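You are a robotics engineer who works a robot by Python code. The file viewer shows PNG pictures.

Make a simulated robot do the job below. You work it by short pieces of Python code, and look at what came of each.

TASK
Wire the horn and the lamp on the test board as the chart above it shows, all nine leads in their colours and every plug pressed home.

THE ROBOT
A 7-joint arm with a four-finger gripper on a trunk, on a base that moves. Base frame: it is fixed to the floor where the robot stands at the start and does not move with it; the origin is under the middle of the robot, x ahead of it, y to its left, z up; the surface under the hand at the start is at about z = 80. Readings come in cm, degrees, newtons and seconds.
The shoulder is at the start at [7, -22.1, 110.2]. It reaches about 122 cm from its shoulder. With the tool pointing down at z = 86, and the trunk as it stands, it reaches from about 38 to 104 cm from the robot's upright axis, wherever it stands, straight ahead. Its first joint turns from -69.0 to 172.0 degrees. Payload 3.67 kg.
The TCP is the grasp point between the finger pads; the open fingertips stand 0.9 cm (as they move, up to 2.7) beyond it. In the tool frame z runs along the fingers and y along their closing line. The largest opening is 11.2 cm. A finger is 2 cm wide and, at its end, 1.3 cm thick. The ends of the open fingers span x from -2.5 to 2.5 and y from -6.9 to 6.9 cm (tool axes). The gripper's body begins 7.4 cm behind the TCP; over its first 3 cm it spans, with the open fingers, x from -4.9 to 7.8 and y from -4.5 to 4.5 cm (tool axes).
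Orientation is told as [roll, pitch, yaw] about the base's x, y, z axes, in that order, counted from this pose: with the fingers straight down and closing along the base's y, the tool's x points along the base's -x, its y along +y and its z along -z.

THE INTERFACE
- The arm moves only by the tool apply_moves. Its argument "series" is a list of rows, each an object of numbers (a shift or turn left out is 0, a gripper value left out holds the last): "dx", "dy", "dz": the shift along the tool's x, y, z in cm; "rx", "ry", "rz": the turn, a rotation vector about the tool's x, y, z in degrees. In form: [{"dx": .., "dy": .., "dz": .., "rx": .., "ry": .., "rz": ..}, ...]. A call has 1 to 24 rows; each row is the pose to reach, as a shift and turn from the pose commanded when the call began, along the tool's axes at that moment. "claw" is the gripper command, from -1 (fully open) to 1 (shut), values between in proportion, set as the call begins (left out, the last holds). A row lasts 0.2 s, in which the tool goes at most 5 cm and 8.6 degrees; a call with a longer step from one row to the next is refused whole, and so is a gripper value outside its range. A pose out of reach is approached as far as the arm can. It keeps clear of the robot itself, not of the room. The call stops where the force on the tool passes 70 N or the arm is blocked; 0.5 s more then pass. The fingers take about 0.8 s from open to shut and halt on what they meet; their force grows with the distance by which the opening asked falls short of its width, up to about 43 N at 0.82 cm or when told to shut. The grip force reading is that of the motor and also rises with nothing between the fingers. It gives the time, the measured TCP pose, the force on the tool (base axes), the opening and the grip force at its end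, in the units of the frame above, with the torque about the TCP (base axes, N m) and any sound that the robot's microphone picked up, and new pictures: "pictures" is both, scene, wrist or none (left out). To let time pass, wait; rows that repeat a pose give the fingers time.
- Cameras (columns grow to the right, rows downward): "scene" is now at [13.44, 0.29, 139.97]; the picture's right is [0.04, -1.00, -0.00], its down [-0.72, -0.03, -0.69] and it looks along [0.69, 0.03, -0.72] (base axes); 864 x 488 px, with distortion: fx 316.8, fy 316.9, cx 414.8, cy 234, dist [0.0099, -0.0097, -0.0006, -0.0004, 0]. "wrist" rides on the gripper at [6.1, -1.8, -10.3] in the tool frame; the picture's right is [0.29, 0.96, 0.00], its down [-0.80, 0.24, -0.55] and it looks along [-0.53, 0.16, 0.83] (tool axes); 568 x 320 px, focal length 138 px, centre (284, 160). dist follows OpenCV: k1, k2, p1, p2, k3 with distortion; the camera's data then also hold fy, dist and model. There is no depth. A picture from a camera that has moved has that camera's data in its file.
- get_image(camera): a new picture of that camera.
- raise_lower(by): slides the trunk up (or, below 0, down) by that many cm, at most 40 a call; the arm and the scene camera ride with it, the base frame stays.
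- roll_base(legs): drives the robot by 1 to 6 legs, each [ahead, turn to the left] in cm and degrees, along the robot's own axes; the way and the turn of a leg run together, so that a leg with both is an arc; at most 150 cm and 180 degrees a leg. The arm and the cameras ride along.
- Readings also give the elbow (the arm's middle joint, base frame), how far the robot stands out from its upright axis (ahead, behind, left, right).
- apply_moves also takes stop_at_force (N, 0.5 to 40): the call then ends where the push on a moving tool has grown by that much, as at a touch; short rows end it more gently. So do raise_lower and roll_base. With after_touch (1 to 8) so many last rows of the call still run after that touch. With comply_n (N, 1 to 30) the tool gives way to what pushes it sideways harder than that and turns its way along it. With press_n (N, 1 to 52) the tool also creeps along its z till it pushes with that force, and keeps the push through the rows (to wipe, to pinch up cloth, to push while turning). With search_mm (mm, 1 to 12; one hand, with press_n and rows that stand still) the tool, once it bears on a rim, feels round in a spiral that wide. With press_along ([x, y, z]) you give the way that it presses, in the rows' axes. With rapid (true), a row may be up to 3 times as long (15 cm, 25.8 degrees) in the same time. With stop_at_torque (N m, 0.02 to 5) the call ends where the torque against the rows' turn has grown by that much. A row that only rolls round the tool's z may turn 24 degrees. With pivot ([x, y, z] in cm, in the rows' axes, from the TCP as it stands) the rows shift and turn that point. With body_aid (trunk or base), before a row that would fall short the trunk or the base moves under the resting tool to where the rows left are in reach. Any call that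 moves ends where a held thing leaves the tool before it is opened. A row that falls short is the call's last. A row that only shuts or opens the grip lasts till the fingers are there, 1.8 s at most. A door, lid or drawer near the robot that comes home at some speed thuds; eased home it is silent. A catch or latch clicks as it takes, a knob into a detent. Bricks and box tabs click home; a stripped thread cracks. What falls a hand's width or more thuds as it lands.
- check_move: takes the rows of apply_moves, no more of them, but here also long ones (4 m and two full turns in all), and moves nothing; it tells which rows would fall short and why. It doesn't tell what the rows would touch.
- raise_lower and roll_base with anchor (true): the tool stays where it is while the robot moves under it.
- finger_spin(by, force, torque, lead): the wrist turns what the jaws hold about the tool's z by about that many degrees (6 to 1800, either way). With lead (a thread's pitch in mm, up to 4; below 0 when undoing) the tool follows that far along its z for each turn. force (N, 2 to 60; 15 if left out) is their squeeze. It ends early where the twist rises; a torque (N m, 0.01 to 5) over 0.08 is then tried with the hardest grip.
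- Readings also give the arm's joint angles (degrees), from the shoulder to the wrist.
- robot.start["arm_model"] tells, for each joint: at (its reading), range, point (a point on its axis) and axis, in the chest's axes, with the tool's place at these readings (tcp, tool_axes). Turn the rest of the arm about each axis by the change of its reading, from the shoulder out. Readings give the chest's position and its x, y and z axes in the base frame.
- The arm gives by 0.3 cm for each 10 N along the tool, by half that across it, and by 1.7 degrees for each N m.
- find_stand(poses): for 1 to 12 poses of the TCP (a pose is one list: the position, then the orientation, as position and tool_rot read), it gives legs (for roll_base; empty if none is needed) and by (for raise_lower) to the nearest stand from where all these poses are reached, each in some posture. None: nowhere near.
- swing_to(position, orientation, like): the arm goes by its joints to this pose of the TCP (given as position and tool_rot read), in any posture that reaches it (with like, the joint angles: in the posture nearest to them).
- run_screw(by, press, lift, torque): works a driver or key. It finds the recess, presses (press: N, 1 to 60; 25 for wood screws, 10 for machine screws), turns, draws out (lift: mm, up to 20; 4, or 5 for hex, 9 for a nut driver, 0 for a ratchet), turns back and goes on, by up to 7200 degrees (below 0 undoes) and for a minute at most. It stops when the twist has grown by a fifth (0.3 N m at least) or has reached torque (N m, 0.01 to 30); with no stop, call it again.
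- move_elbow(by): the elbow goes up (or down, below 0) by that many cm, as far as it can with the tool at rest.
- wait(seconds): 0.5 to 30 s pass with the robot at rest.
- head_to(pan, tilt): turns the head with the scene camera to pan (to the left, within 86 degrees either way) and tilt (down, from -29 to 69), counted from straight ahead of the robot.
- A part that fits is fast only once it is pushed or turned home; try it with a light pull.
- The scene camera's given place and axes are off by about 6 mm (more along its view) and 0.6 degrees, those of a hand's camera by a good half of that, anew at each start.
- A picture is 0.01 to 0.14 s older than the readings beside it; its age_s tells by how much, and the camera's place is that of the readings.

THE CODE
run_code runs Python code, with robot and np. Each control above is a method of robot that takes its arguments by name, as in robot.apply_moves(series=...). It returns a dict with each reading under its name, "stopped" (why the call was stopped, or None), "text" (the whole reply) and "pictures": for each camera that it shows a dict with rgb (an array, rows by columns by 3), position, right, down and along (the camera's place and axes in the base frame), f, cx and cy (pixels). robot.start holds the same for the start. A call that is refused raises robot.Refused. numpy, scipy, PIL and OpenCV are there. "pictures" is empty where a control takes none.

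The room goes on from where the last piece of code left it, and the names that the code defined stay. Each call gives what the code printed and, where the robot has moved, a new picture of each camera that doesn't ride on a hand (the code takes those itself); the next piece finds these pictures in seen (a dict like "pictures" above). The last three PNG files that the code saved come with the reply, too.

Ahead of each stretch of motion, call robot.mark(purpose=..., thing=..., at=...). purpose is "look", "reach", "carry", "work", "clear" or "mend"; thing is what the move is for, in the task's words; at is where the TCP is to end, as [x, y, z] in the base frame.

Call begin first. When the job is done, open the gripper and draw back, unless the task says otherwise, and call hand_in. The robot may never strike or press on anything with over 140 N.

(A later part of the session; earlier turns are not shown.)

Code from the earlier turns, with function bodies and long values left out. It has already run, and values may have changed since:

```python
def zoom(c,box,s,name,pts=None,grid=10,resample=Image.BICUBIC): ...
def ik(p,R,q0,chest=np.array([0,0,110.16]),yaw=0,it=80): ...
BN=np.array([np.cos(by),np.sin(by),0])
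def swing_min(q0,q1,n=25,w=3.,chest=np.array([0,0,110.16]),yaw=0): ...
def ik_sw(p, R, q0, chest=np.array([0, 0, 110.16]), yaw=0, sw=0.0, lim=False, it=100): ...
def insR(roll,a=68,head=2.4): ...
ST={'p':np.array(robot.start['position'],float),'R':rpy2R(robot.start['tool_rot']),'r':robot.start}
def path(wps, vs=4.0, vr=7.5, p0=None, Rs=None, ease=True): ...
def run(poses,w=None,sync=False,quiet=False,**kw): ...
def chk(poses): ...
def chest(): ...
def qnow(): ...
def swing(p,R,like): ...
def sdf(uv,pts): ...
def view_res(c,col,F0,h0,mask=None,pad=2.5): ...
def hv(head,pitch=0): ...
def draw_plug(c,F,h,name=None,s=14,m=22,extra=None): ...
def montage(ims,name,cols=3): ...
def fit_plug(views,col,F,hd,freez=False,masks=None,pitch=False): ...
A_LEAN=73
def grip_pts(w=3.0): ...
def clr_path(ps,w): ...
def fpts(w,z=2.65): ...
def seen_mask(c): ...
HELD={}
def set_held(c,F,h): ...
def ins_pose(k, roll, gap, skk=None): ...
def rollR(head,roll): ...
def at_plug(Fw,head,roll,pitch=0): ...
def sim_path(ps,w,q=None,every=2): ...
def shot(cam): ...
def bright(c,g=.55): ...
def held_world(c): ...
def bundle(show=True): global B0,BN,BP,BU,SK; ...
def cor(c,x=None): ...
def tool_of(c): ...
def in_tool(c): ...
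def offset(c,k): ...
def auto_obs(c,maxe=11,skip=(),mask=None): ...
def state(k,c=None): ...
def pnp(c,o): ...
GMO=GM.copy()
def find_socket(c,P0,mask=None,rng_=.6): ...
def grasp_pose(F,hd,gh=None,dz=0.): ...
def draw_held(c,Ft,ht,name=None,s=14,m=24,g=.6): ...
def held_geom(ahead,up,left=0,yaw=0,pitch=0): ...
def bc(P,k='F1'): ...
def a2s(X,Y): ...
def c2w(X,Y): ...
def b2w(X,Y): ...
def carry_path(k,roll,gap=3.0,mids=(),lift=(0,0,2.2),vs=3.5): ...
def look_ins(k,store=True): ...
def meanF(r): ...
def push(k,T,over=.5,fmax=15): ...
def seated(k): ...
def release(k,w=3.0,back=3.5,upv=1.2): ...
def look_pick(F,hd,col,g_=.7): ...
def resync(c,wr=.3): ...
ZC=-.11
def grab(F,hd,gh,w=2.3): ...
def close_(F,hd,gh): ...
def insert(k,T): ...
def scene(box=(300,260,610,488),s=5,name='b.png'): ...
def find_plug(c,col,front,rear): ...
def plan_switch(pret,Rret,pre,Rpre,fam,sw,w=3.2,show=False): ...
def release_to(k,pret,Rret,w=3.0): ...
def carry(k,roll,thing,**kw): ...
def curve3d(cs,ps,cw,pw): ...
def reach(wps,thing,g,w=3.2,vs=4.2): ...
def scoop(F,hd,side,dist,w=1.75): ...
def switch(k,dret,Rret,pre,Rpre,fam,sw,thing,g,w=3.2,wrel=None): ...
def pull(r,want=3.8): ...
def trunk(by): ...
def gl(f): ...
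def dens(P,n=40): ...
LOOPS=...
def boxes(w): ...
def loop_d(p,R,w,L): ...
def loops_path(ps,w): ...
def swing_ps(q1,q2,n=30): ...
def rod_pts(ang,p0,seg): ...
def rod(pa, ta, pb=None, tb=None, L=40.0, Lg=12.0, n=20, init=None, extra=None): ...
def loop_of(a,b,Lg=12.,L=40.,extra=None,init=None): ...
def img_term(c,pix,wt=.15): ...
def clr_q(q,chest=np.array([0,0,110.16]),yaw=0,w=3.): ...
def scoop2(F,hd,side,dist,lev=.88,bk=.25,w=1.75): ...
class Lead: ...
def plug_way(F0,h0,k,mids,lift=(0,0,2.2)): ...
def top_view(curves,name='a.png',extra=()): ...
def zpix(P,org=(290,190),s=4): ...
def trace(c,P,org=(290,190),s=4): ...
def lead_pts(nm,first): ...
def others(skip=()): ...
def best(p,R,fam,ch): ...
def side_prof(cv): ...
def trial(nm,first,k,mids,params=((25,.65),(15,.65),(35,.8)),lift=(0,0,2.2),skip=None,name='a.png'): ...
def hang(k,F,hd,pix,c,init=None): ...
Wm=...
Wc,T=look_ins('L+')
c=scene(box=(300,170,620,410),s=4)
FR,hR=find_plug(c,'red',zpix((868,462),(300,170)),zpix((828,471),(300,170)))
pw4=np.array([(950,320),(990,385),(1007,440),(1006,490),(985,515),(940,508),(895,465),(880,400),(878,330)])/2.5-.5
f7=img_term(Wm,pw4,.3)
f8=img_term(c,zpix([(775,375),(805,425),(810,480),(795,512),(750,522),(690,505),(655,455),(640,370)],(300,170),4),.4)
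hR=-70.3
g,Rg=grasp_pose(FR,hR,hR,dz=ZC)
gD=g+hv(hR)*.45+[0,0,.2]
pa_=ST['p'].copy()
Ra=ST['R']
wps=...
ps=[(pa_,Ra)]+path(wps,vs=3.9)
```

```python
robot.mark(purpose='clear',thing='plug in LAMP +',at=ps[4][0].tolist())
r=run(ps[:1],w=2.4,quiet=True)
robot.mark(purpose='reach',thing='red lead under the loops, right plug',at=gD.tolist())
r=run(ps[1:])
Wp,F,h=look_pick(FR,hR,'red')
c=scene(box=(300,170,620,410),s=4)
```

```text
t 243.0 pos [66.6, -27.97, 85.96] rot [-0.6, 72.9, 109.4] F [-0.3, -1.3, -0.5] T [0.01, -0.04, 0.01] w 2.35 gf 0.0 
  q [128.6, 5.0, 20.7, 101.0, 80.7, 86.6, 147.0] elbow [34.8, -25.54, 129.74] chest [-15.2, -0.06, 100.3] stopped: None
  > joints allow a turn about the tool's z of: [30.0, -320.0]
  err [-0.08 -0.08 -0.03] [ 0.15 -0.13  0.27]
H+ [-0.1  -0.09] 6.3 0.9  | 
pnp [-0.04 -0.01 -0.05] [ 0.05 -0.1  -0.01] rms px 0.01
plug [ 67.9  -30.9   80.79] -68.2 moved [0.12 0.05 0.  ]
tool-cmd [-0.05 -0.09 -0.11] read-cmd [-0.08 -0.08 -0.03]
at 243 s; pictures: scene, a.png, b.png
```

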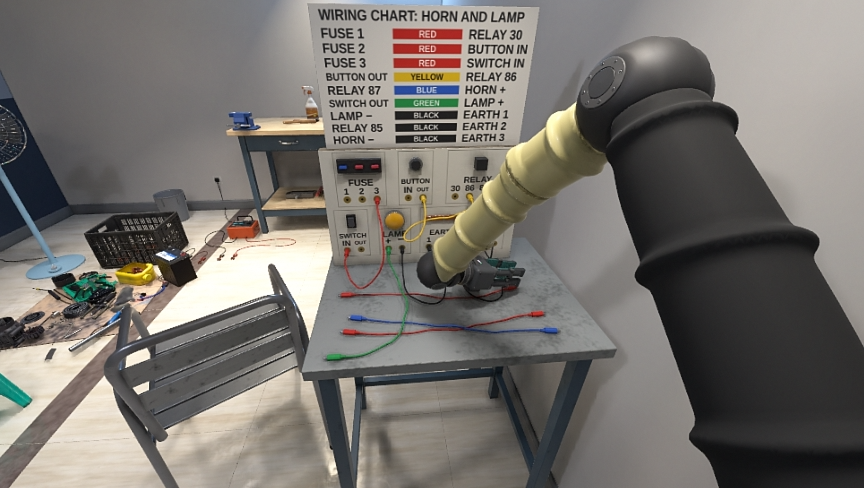

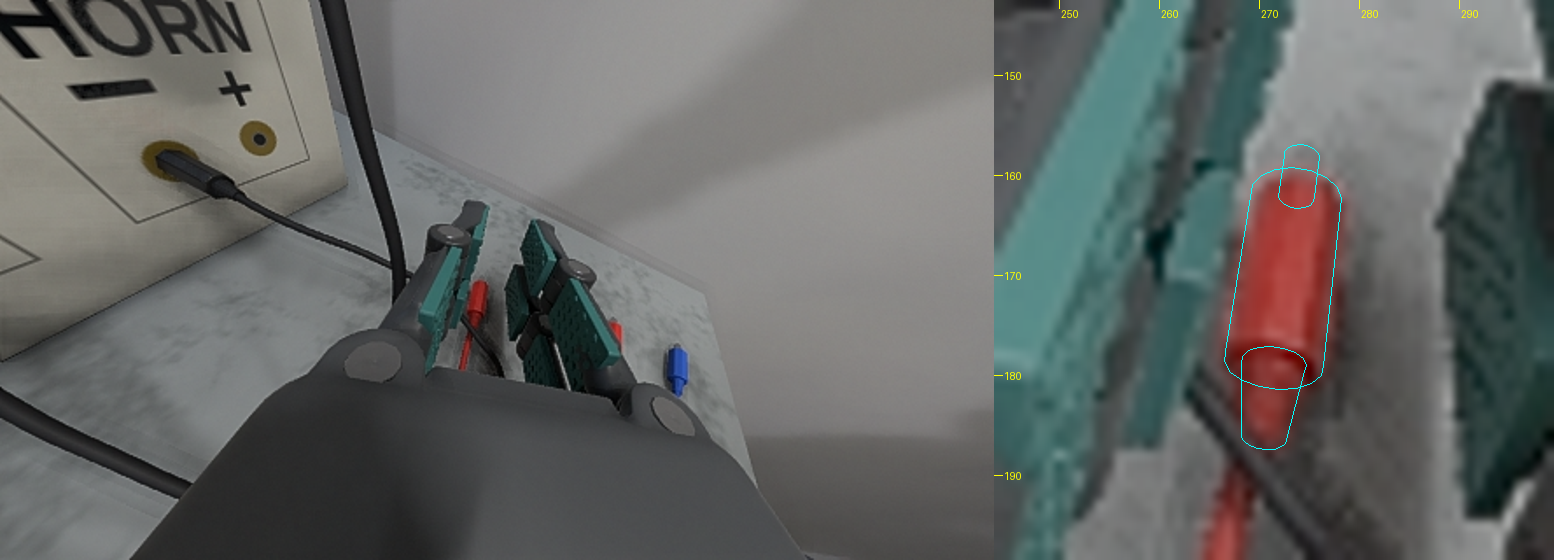

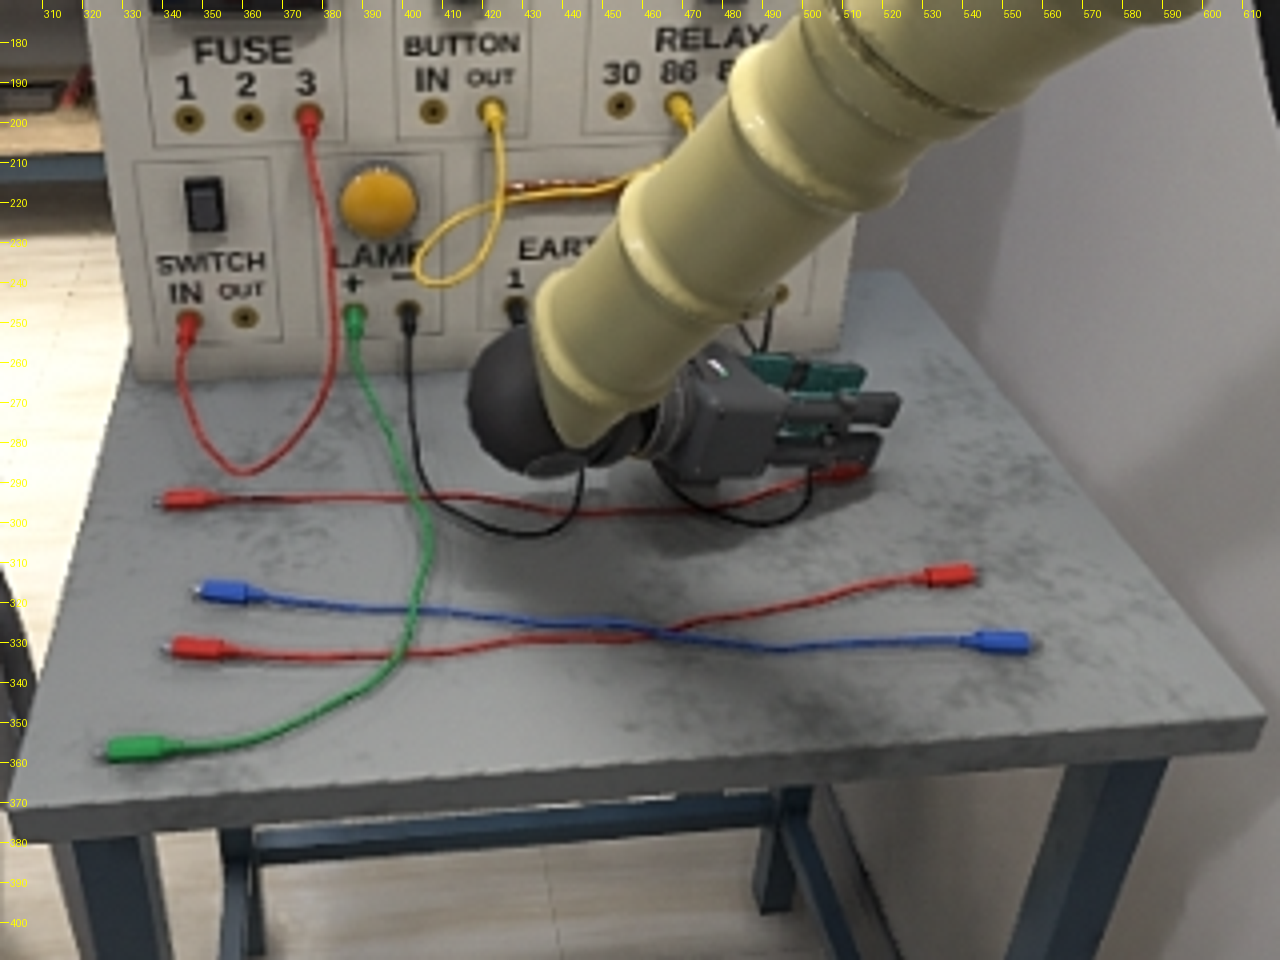

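```python
resync(Wp); h=-69; g,Rg=grasp_pose(F,h,h,dz=ZC); gD=g+hv(h)*.45+[0,0,.2]
r=run([(gD+[0,0,z],Rg) for z in (1.8,1.2,.7,.32,.1,0,0)],w=2.2,stop_at_force=5)
if not r['stopped']:
    Wg=close_(F,h,h)
```

```text
t 244.9 pos [66.74, -27.79, 83.51] rot [-0.5, 72.9, 110.3] F [0.3, 0.1, 0.8] T [0.02, 0.01, -0.01] w 2.17 gf 0.1 
  q [126.6, 4.7, 20.4, 100.8, 79.2, 86.0, 148.7] elbow [35.48, -25.35, 128.42] chest [-15.18, -0.06, 100.3] stopped: None
  > joints allow a turn about the tool's z of: [20.0, -320.0]
  err [0.01 0.07 0.02] [ 0.15 -0.1  -0.22]
t 245.7 pos [66.76, -27.8, 83.53] rot [-0.8, 72.9, 110.0] F [0.4, 0.2, 2.5] T [0.03, 0.0, 0.02] w 1.32 gf 42.7 
  q [126.6, 4.7, 20.4, 100.8, 79.2, 85.9, 148.7] elbow [35.48, -25.35, 128.42] chest [-15.19, -0.05, 100.3] stopped: None
  > mean force: [0.55, 0.08, 1.32]
  > joints allow a turn about the tool's z of: [20.0, -320.0]
  err [0.03 0.06 0.04] [ 0.18 -0.18 -0.24]
H+ [0.02 0.03] 6.6 0.9  | 
pnp [0.01 0.01 0.01] [-0.02  0.02 -0.  ] rms px 0.0
corner [ 67.45 -29.57  80.31] tool-cmd [0.07 0.09 0.04] ahead 1.40 up 0.48
at 246 s; pictures: scene, a.png
```

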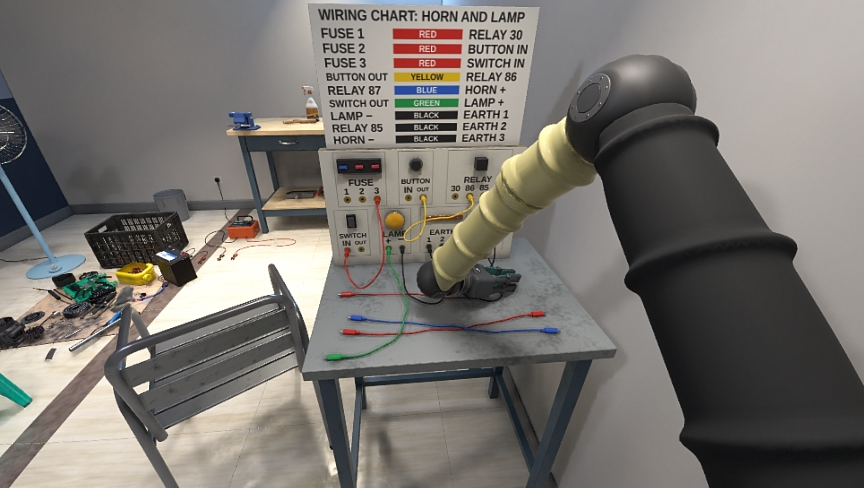

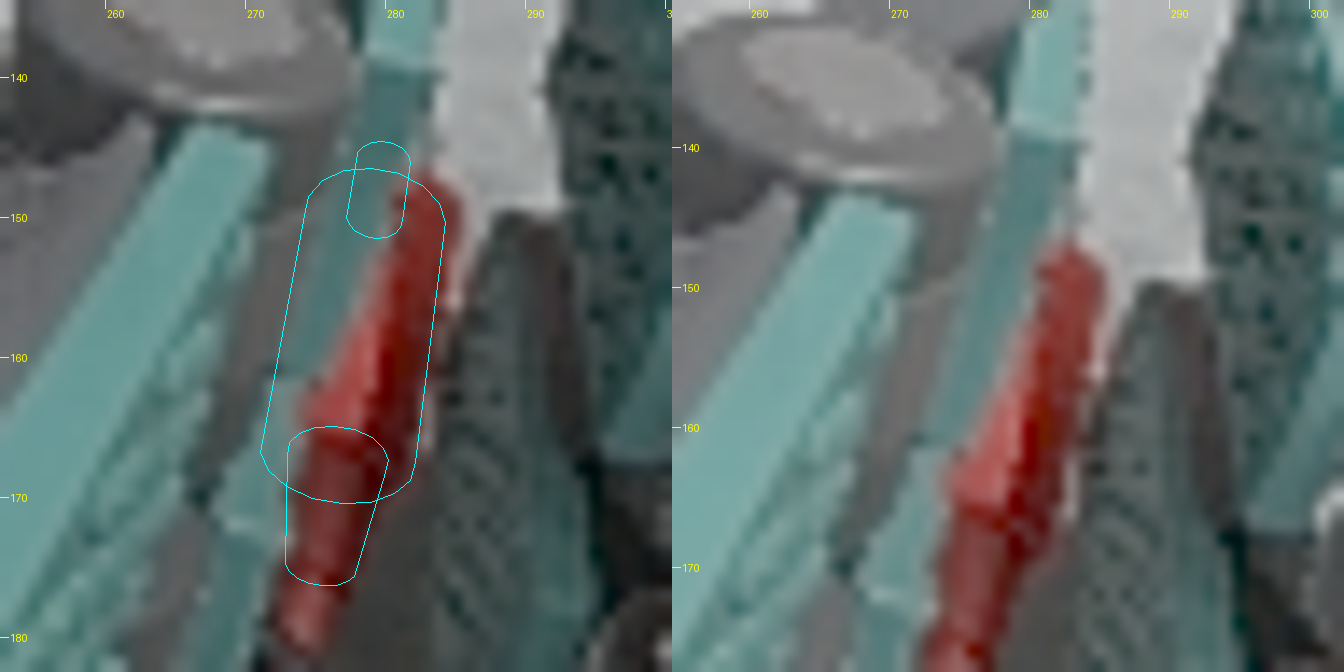

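```python
HELD['F'],HELD['h']=held_geom(1.4,.48,0)
wps=[(ST['p']+[0,-.3,.7],ST['R'])]+[at_plug(*m) for m in [((66.6,-35.2,81.7),-74,0),((63.3,-39.2,81.6),-81,0),((61.1,-40.5,81.15),-85,0),((61,-40.5,80.82),-85,0)]]
ps=path(wps,vs=2.2,vr=5); q=sim_path(ps,1.3,every=3); ck=chk(ps)
if 'every row' in ck['text']:
    robot.mark(purpose='carry',thing='red lead under the loops, right plug, clear of the HORN + loop',at=ps[-1][0].tolist())
    r=run(ps)
    Wm2=shot('wrist'); zoom(Wm2,(0,0,568,320),2.2,'a.png',grid=0)
    c=scene(box=(300,170,620,410),s=4)
```

```text
0 [ 66.7 -28.6  84.3] [127.   5.  20. 101.  79.  86. 148.] True grip [ 0.9 12.2 20.7] arm [ 5.5 16.6 20. ] elb [ 35. -26. 129.]
3 [ 64.1 -34.6  84.4] [128.   9.  17. 101.  83.  88. 149.] True grip [ 1.  12.6 14.8] arm [ 5.7 17.3 16.6] elb [ 35. -29. 129.]
6 [ 60.7 -37.2  83.5] [128.  10.  16. 103.  87.  91. 152.] True grip [ 0.2 15.5 12.4] arm [ 4.8 18.2 14.9] elb [ 35. -31. 129.]
7 rows: every row is in reach
t 247.5 pos [60.61, -37.01, 83.62] rot [-0.3, 72.8, 94.6] F [-0.3, 0.4, 0.4] T [-0.02, 0.01, 0.0] w 1.32 gf 42.7 
  q [128.0, 10.6, 16.5, 103.2, 86.7, 90.9, 152.5] elbow [34.67, -30.65, 129.08] chest [-15.19, -0.06, 100.3] stopped: None
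  > joints allow a turn about the tool's z of: [20.0, -320.0]
  err [-0.1   0.19  0.08] [ 0.21 -0.07 -0.11]
at 247 s; pictures: scene, a.png, b.png
```

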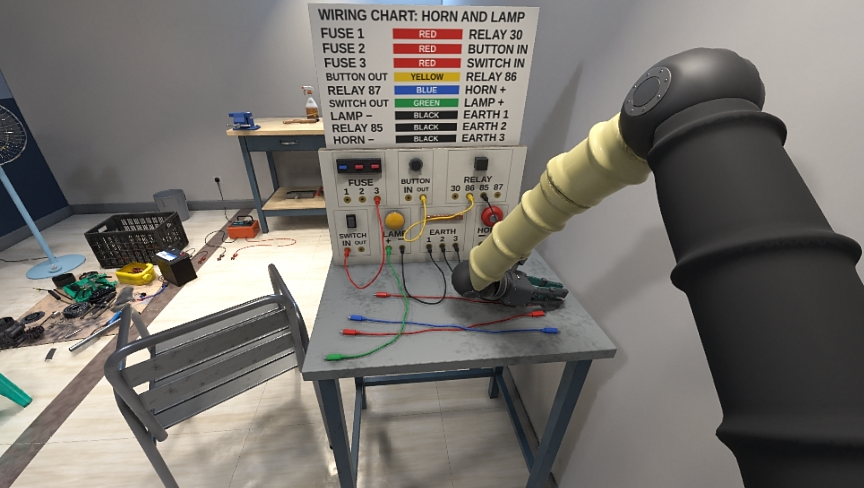

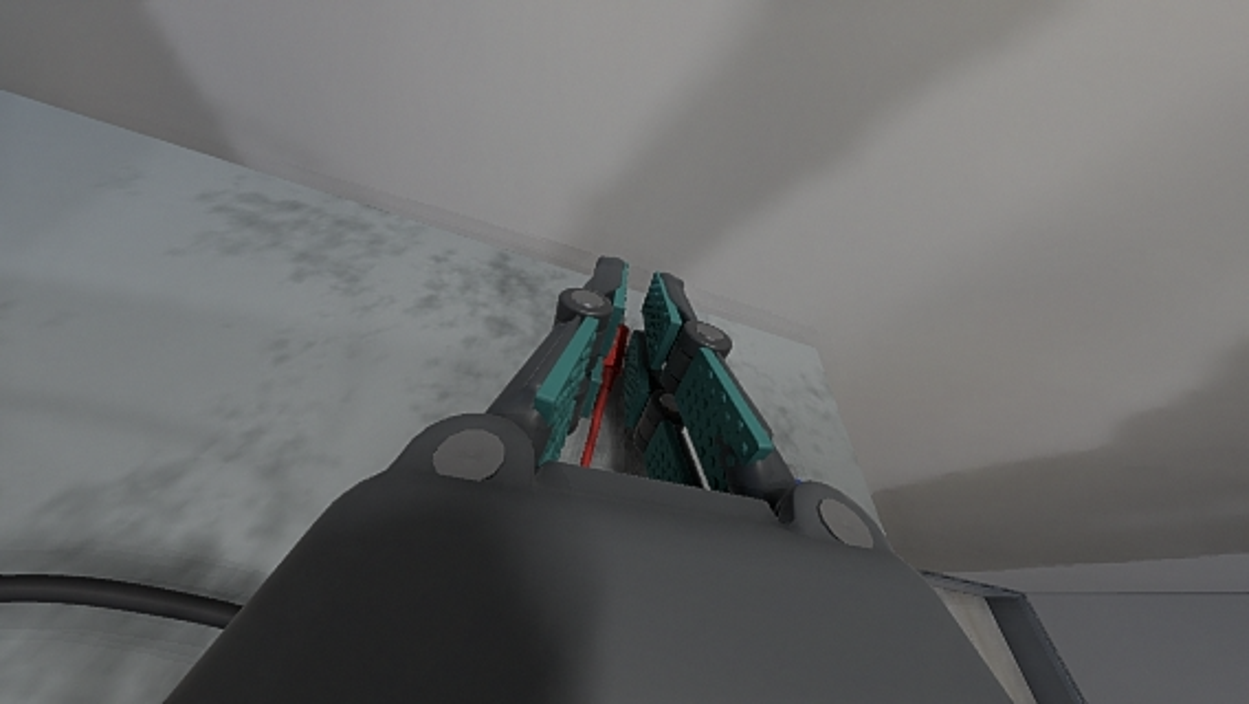

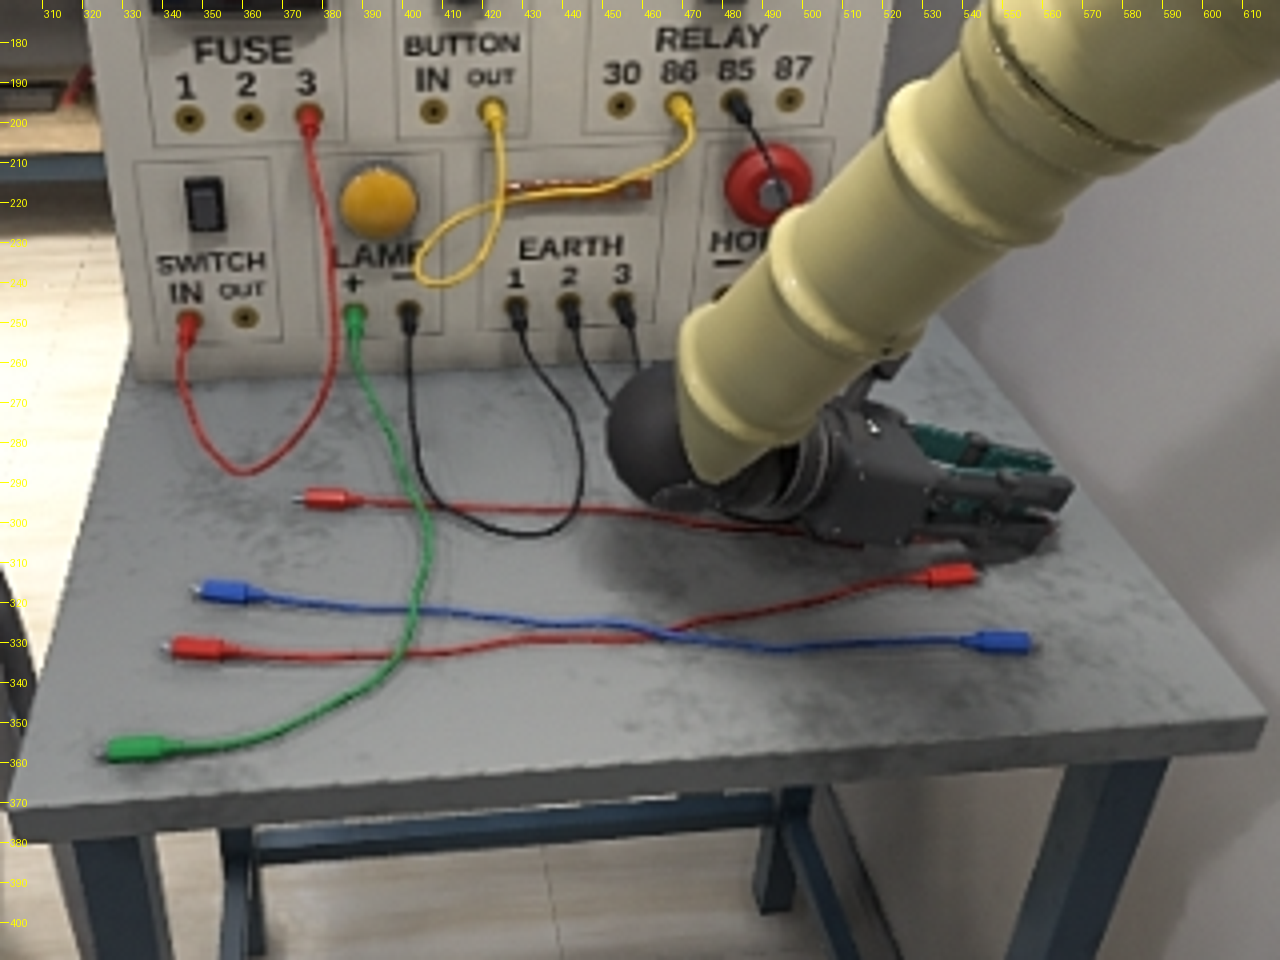

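```python
FG,hG=find_plug(c,'green',zpix((108,749),(300,170)),zpix((163,746),(300,170)))
g,Rg=grasp_pose(FG,hG,hG,dz=ZC); print(g,best(g,Rg,'A',chest()))
pret=np.array([54.5,-28,94.]); Rret=insR(0,A_LEAN,-58); pre=np.array([47.5,5,93.]); Rpre=insR(4,A_LEAN,66)
for sw in (-8,0):
    q2=plan_switch(pret,Rret,pre,Rpre,'A',sw,2.6); q1,_=ik(pret,Rret,qnow(),chest())
    print(loops_path(swing_ps(q1,q2),2.6))
    ps=path([(g+[0,-1,5],insR(0,A_LEAN,hG-6)),(g+[0,0,1.7],Rg)],p0=pre,Rs=Rpre); sim_path(ps+[(g,Rg)],2.6,q=q2,every=3)
```

```text
green [46.26 15.   80.79] 90.2
[46.27 11.29 83.29] (np.float64(9.46543943750001), np.int64(7))
from [145.   9.  21. 125.  73.  84. 151.] to [ 151.  -11.    4.  131.  -63.   71. -154.] True elbow [ 19. -12. 143.] clear [ 9.5 14.9 16.8]
  gripper sweeps [ 37.9 -32.1  89.7] [ 66.6   9.  107.1]
{'SIN-F3': (np.float64(7.3), 21), 'E2-R85': (np.float64(5.0), 5), 'H--E3': (np.float64(11.6), 1), 'L--E1': (np.float64(12.7), 12), 'yel': (np.float64(5.5), 16)}
0 [47.1  6.4 92.6] [ 150.  -12.    5.  130.  -66.   71. -155.] True grip [ 9.1 28.2 44.9] arm [13.8 36.  23.3] elb [ 20. -11. 143.]
3 [46.3 11.  86.2] [ 141.  -15.    6.  121.  -79.   76. -160.] True grip [ 2.9 28.2 50.1] arm [ 7.5 29.7 23.3] elb [ 26.  -9. 137.]
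5 [46.3 11.3 83.3] [ 137.  -15.    5.  119.  -80.   77. -162.] True grip [-0.1 28.1 50.5] arm [ 4.6 29.2 23.3] elb [ 29.  -8. 135.]
from [145.   9.  21. 125.  73.  84. 151.] to [ 151.   -5.    8.  131.  -65.   64. -158.] True elbow [ 20. -18. 144.] clear [ 9.5 14.9 16.8]
  gripper sweeps [ 37.9 -32.1  89.7] [ 66.8   9.  107.1]
{'SIN-F3': (np.float64(7.1), 21), 'E2-R85': (np.float64(4.6), 6), 'H--E3': (np.float64(11.5), 2), 'L--E1': (np.float64(12.5), 12), 'yel': (np.float64(5.0), 16)}
0 [47.1  6.4 92.6] [ 150.   -5.    9.  130.  -67.   65. -158.] True grip [ 9.1 28.2 44.9] arm [13.8 36.  23.3] elb [ 21. -17. 143.]
3 [46.3 11.  86.2] [ 140.   -8.   10.  121.  -82.   69. -161.] True grip [ 2.9 28.2 50.1] arm [ 7.5 29.7 23.3] elb [ 28. -14. 137.]
5 [46.3 11.3 83.3] [ 136.   -8.    9.  119.  -83.   70. -163.] True grip [-0.1 28.1 50.5] arm [ 4.6 29.2 23.3] elb [ 30. -14. 135.]
at 247 s; pictures: c.png
```

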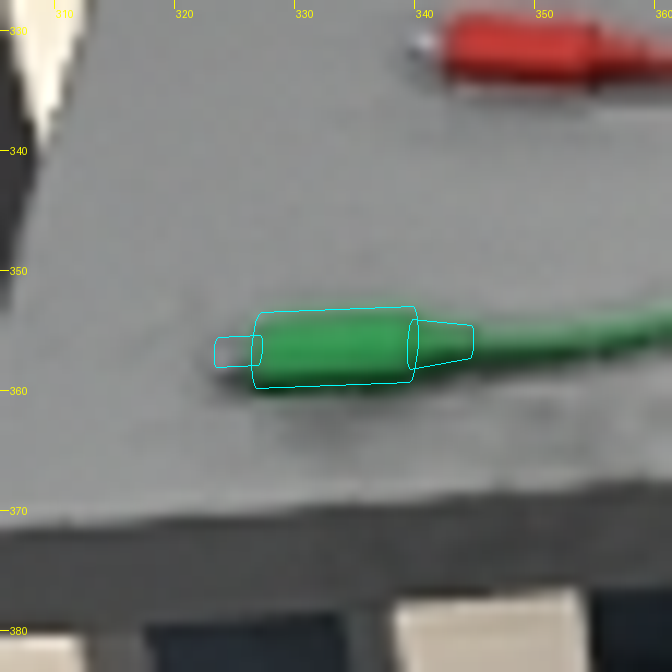

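```python
robot.mark(purpose='clear',thing='red lead, right plug',at=pret.tolist())
r=run([(ST['p'],ST['R'])],w=2.5,quiet=True)
r=run(path([(ST['p']+[0,.3,2.6],ST['R']),(pret,Rret)],vs=3.8))
q2,ok=ik_sw(pre,Rpre,np.array([151,-5,8,131,-65,64,-158.]),chest(),sw=-2); m=swing_min(qnow(),q2,30,2.6,chest()); print(q2.round(0),m.round(1),loops_path(swing_ps(qnow(),q2),2.6))
if ok and m.min()>3 and not r['stopped']:
    robot.mark(purpose='reach',thing='green lead, left plug',at=g.tolist())
    r=swing(pre,Rpre,q2)
    if not r['stopped']:
        c=scene(box=(300,170,620,410),s=4)
        r=reach([(g+[0,-1,5],insR(0,A_LEAN,hG-6)),(g+[0,0,1.7],Rg)],'green lead, left plug',g,w=2.5,vs=3.6)
        Wp=shot('wrist'); pnp(Wp,auto_obs(Wp,mask=GMO)); F,h=fit_plug([Wp],'green',FG,hG); print(F,h,(tool_of(Wp)[0]-ST['p']).round(2))
        montage([zoom(Wp,(0,0,568,320),1.75,None,grid=0),draw_plug(bright(Wp,.7),F,hv(h),None,s=10,m=28)],'a.png',2)
```

```text
t 250.1 pos [54.61, -27.86, 94.01] rot [0.1, 73.1, 122.0] F [0.2, -0.4, 1.5] T [-0.02, 0.0, 0.0] w 2.49 gf 0.0 
  q [145.0, 9.1, 21.8, 125.1, 73.2, 84.5, 151.0] elbow [24.41, -29.01, 140.29] chest [-14.99, -0.02, 100.06] stopped: None
  > joints allow a turn about the tool's z of: [30.0, -280.0]
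  err [0.11 0.14 0.01] [-0.1  -0.03 -0.1 ]
[ 151.   -6.    7.  131.  -65.   65. -157.] [ 9.5 14.9 16.5] {'SIN-F3': (np.float64(7.1), 21), 'E2-R85': (np.float64(4.7), 6), 'H--E3': (np.float64(11.6), 2), 'L--E1': (np.float64(12.5), 12), 'yel': (np.float64(5.2), 16)}
t 258.6 pos [47.54, 4.9, 93.02] rot [-12.9, 72.7, -126.1] F [0.2, -0.3, -0.1] T [0.01, -0.03, -0.02] w 2.49 gf 0.1 
  q [151.2, -7.1, 6.5, 131.4, -64.3, 66.4, -156.6] elbow [19.95, -15.38, 143.47] chest [-15.0, -0.05, 100.09] stopped: None
5 rows; clear [ 1.6 27.9 23.3] elbow y -15 -12 j7 -161 -157 end [ 139.  -11.    8.  120.  -82.   72. -161.]
6 rows: every row is in reach
t 260.1 pos [46.15, 11.3, 84.89] rot [-0.7, 73.3, -90.7] F [0.5, 0.1, 0.3] T [0.02, 0.02, 0.02] w 2.49 gf 0.0 
  q [138.6, -10.8, 7.9, 120.0, -82.0, 72.8, -161.3] elbow [28.58, -12.1, 135.8] chest [-15.01, -0.0, 100.09] stopped: None
  > joints allow a turn about the tool's z of: [330.0, -10.0]
  err [-0.12  0.01 -0.1 ] [ 0.3   0.2  -0.24]
SOUT [-0.07 -0.02] 5.1 0.9  | 
pnp [-0.   -0.02  0.01] [ 0.04 -0.03 -0.06] rms px 0.01
[46.14 14.94 80.79] 92.19802733298172 [-0.09 -0.04 -0.11]
at 260 s; pictures: scene, b.png, a.png
```

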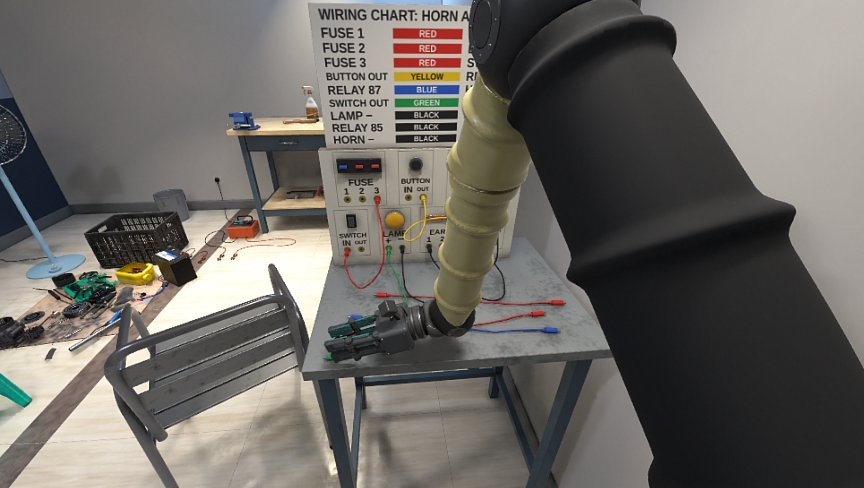

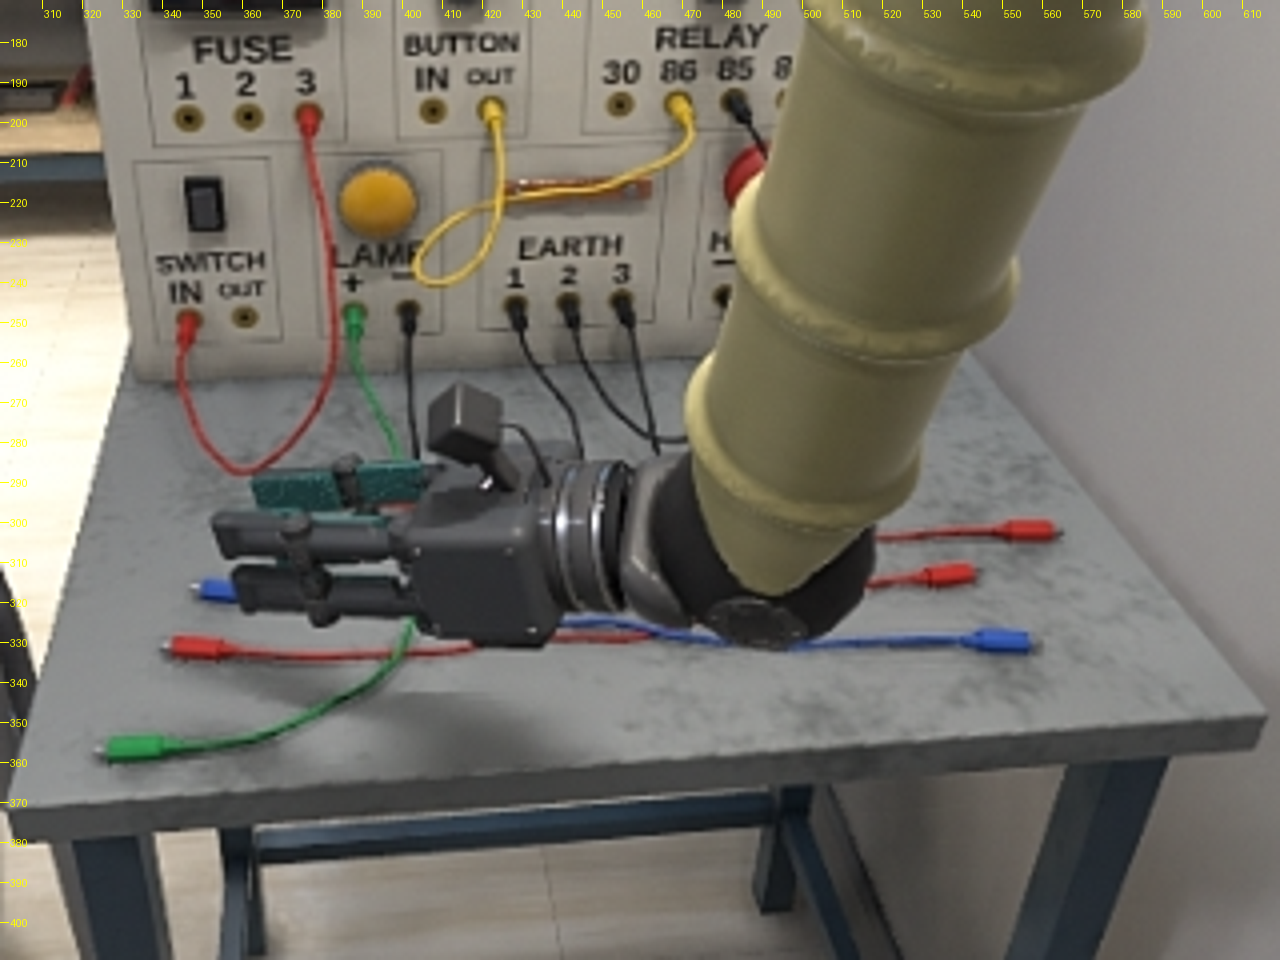

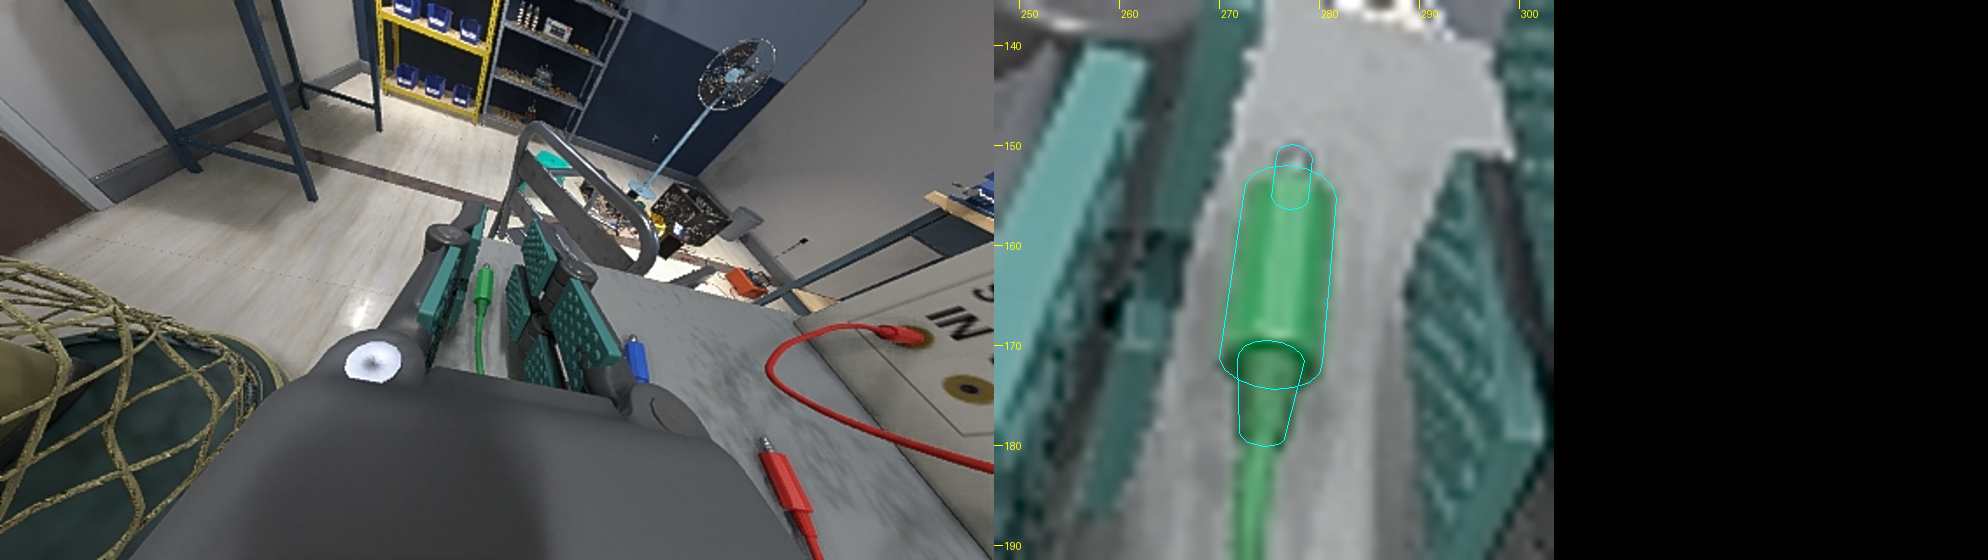

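```python
resync(Wp); h=91.7; Wg=grab(F,h,h,w=2.1)
```

```text
t 261.5 pos [46.38, 11.2, 83.34] rot [-0.8, 73.4, -89.1] F [-0.8, -0.1, 0.1] T [0.01, 0.0, 0.02] w 2.08 gf 0.0 
  q [136.5, -11.0, 7.4, 118.7, -83.4, 73.4, -162.1] elbow [29.51, -11.69, 134.52] chest [-15.0, -0.01, 100.09] stopped: None
  > joints allow a turn about the tool's z of: [330.0, -10.0]
  err [ 0.13 -0.04  0.05] [ 0.39  0.24 -0.03]
t 262.1 pos [46.36, 11.24, 83.39] rot [-0.9, 73.4, -89.2] F [0.6, 0.6, 0.6] T [0.07, 0.02, 0.02] w 1.3 gf 42.2 
  q [136.5, -11.0, 7.4, 118.8, -83.4, 73.4, -162.0] elbow [29.51, -11.69, 134.52] chest [-15.0, -0.01, 100.09] stopped: None
  > mean force: [-0.22, 0.22, 0.07]
  > joints allow a turn about the tool's z of: [330.0, -10.0]
  err [0.11 0.   0.1 ] [ 0.39  0.27 -0.04]

corner [46.25 13.15 80.16] tool-cmd [ 0.08 -0.03  0.06] ahead 1.79 up 0.63
at 262 s; pictures: scene, a.png
```

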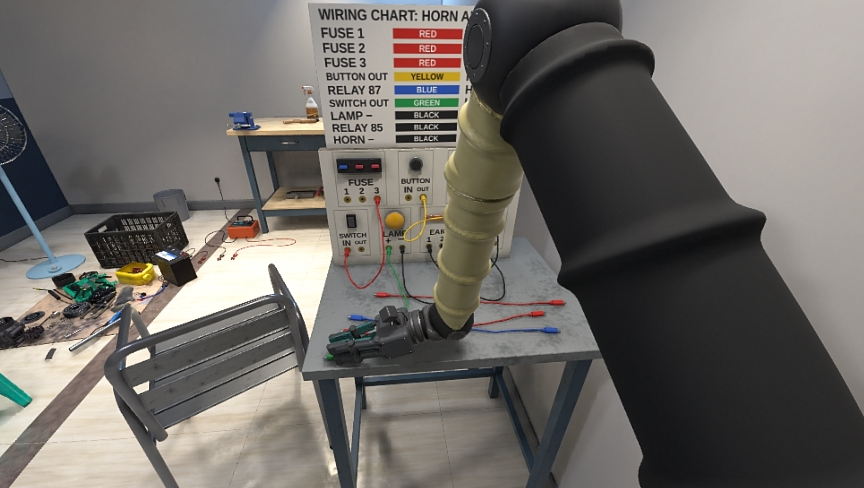

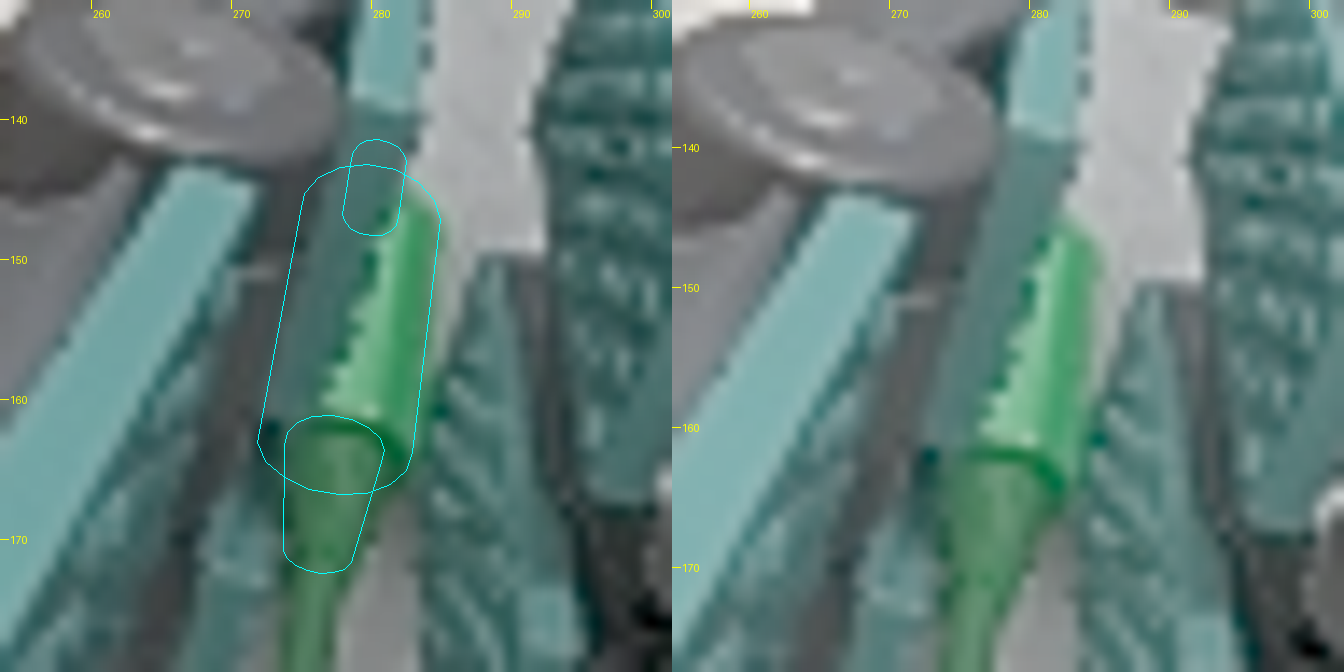

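```python
HELD['F'],HELD['h']=held_geom(1.76,.61,.02)
mids=[((49.5,14.5,88.5),70,10),((56.5,15,92),36,25),((65.5,14,91),2,37),((73.5,12.3,87),-5,39)]
ps,Rin=carry_path('SOUT',38,mids=mids); q=sim_path(ps+[ins_pose('SOUT',38,0)],1.3,every=2)
for p_,R_ in ps[-8:]+[ins_pose('SOUT',38,0)]:
    Q=(LOOPS['SIN-F3']-p_)@R_; print([Q[i].round(1).tolist() for i in (3,9,13,17,21,25,29)],round(loop_d(p_,R_,1.3,LOOPS['yel']),1))
ck=chk(ps+[ins_pose('SOUT',38,-.5)])
```

```text
0 [46.3 11.2 85.2] [ 139.  -11.    8.  119.  -84.   73. -161.] True grip [ 1.8 27.6 50.4] arm [ 6.5 28.5 23.4] elb [ 28. -12. 136.]
2 [47.4 11.  89.4] [ 145.  -10.   10.  124.  -73.   69. -154.] True grip [ 5.9 27.5 49.6] arm [10.5 31.2 23.4] elb [ 25. -13. 140.]
4 [49.4 10.9 91.8] [ 148.   -9.   12.  127.  -60.   64. -148.] True grip [ 8.1 26.4 49.5] arm [12.7 33.2 23.4] elb [ 22. -13. 142.]
6 [51.5 11.4 93.5] [ 151.  -10.   15.  128.  -44.   60. -145.] True grip [ 9.7 23.8 50.8] arm [14.  34.7 23.4] elb [ 20. -12. 143.]
8 [53.9 11.9 94.3] [ 153.  -13.   18.  128.  -27.   56. -142.] True grip [10.4 21.2 52.1] arm [15.  35.3 23.4] elb [ 18. -10. 143.]
10 [56.6 12.1 94.1] [ 153.  -17.   21.  126.   -8.   55. -141.] True grip [10.3 18.7 53.7] arm [14.3 35.3 23.4] elb [ 17.  -5. 142.]
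12 [59.8 12.3 93.5] [ 153.  -23.   22.  122.   11.   52. -140.] True grip [ 9.6 16.  56. ] arm [13.4 34.3 23.4] elb [ 17.  -1. 141.]
14 [64.9 12.  91.7] [ 147.  -23.   22.  115.   25.   50. -146.] True grip [ 7.8 11.  57.2] arm [11.6 30.4 23.4] elb [ 21.  -1. 138.]
16 [70.8 10.4 88.4] [ 139.  -22.   18.  108.   23.   50. -147.] True grip [ 4.5  6.6 55.7] arm [ 8.2 24.5 23.4] elb [ 26.  -2. 134.]
18 [74.4  9.5 87.6] [ 136.  -18.   16.  104.   13.   48. -146.] True grip [ 3.7  3.4 54. ] arm [ 7.5 20.3 23.4] elb [ 29.  -5. 133.]
19 [77.4  9.6 87.6] [ 134.  -18.   15.  100.   13.   45. -147.] True grip [ 3.7  0.4 54.2] arm [ 7.5 17.3 23.4] elb [ 30.  -6. 132.]
[[-1.8, 6.4, 17.5], [-4.4, 7.8, 12.1], [-4.1, 9.0, 8.2], [-1.5, 10.0, 5.3], [2.4, 10.5, 4.0], [6.4, 9.8, 4.4], [10.0, 8.3, 5.7]] 13.5
[[-2.9, 4.6, 16.2], [-4.9, 6.6, 10.8], [-4.4, 8.1, 7.1], [-1.5, 9.2, 4.4], [2.5, 9.5, 3.4], [6.4, 8.5, 4.0], [9.8, 6.6, 5.3]] 12.7
[[-3.9, 3.0, 14.3], [-5.5, 5.7, 9.0], [-4.5, 7.5, 5.5], [-1.4, 8.6, 3.1], [2.6, 8.7, 2.4], [6.4, 7.3, 3.1], [9.6, 5.1, 4.5]] 11.9
[[-4.3, 1.6, 11.0], [-5.6, 4.4, 5.8], [-4.5, 6.3, 2.3], [-1.3, 7.4, 0.1], [2.8, 7.4, -0.4], [6.5, 5.9, 0.3], [9.6, 3.6, 1.7]] 10.4
[[-4.4, -0.0, 7.7], [-5.5, 3.0, 2.6], [-4.3, 5.0, -0.8], [-0.9, 6.0, -2.9], [3.1, 6.0, -3.3], [6.8, 4.4, -2.5], [9.8, 1.9, -1.1]] 9.7
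[[-4.5, -1.6, 4.8], [-5.7, 1.4, -0.4], [-4.5, 3.3, -3.8], [-1.2, 4.3, -6.0], [2.9, 4.3, -6.5], [6.5, 2.7, -5.7], [9.5, 0.2, -4.3]] 6.7
[[-4.9, -2.8, 2.9], [-6.5, -0.2, -2.4], [-5.5, 1.5, -6.0], [-2.4, 2.6, -8.4], [1.7, 2.6, -9.1], [5.4, 1.1, -8.4], [8.6, -1.1, -7.0]] 3.8
[[-5.3, -2.8, 1.7], [-6.8, -0.2, -3.6], [-5.9, 1.5, -7.2], [-2.7, 2.6, -9.5], [1.3, 2.6, -10.3], [5.1, 1.2, -9.6], [8.2, -1.1, -8.2]] 3.4
[[-6.2, -2.8, -1.2], [-7.7, -0.2, -6.4], [-6.7, 1.5, -10.0], [-3.6, 2.6, -12.4], [0.4, 2.6, -13.1], [4.2, 1.2, -12.4], [7.3, -1.1, -11.0]] 3.0
20 rows: every row is in reach
at 262 s; pictures: scene
```

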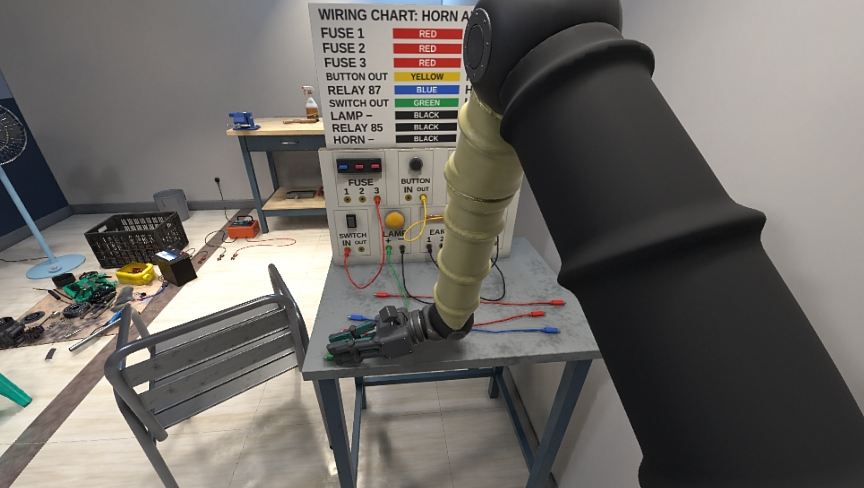

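```python
mids=[((49.5,14.5,88.5),70,10),((56.5,15,92),38,27),((66,14.8,91.2),6,41),((74.3,13.2,88),-3,42)]
ps,Rin=carry_path('SOUT',40,mids=mids)
for p_,R_ in ps[-6:]+[ins_pose('SOUT',40,0)]:
    Q=(LOOPS['SIN-F3']-p_)@R_; print([Q[i].round(1).tolist() for i in (0,3,13,17,21,25,29)])
Wc,T=carry('SOUT',40,'green lead, left plug to SWITCH OUT',mids=mids)
c=scene(box=(300,170,620,410),s=4)
```

```text
[[-1.8, 4.2, 16.0], [-3.2, 4.4, 13.2], [-4.0, 8.3, 4.2], [-0.9, 9.1, 1.6], [3.1, 8.9, 0.8], [6.8, 7.3, 1.4], [9.9, 5.1, 2.8]]
[[-2.8, 2.6, 12.8], [-4.2, 3.0, 10.0], [-4.5, 7.3, 1.1], [-1.3, 8.1, -1.3], [2.8, 7.9, -2.0], [6.4, 6.2, -1.3], [9.4, 3.8, 0.2]]
[[-3.5, 0.9, 9.5], [-4.7, 1.5, 6.7], [-4.6, 6.1, -2.0], [-1.3, 6.9, -4.2], [2.8, 6.7, -4.8], [6.4, 4.9, -4.0], [9.3, 2.4, -2.5]]
[[-3.6, -1.3, 7.1], [-4.8, -0.8, 4.3], [-4.8, 3.8, -4.5], [-1.5, 4.7, -6.7], [2.6, 4.5, -7.3], [6.2, 2.7, -6.5], [9.2, 0.3, -5.0]]
[[-3.7, -3.1, 5.6], [-5.0, -2.7, 2.9], [-5.5, 1.6, -6.0], [-2.3, 2.5, -8.4], [1.7, 2.4, -9.1], [5.4, 0.8, -8.4], [8.5, -1.5, -7.0]]
[[-4.0, -3.1, 4.5], [-5.4, -2.7, 1.7], [-5.8, 1.6, -7.2], [-2.6, 2.5, -9.6], [1.4, 2.4, -10.3], [5.1, 0.8, -9.6], [8.2, -1.5, -8.2]]
[[-4.9, -3.1, 1.6], [-6.3, -2.7, -1.1], [-6.7, 1.6, -10.0], [-3.5, 2.5, -12.4], [0.5, 2.4, -13.2], [4.2, 0.8, -12.5], [7.3, -1.5, -11.0]]
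19 rows; clear [ 3.6  3.4 23.4] elbow y -13 -1 j7 -157 -137 end [ 136.  -19.   14.  104.   12.   48. -141.]
20 rows: every row is in reach
t 266.4 pos [74.64, 9.35, 87.69] rot [-70.8, 47.1, 117.9] F [-1.1, -0.8, -0.7] T [-0.01, -0.01, 0.05] w 1.3 gf 43.2 
  q [133.8, -12.1, 20.1, 103.9, 13.2, 49.7, -151.8] elbow [30.79, -10.24, 132.69] chest [-15.0, -0.02, 100.01] stopped: None
  > joints allow a turn about the tool's z of: [360.0, -10.0]
  err [ 0.22 -0.06  0.18] [ 0.01 -0.    0.05]

SOUT tip: gap 2.24  left 0.02  up 0.18  axis: left 0.2 up 0.1 deg
at 266 s; pictures: scene, a.png, b.png
```

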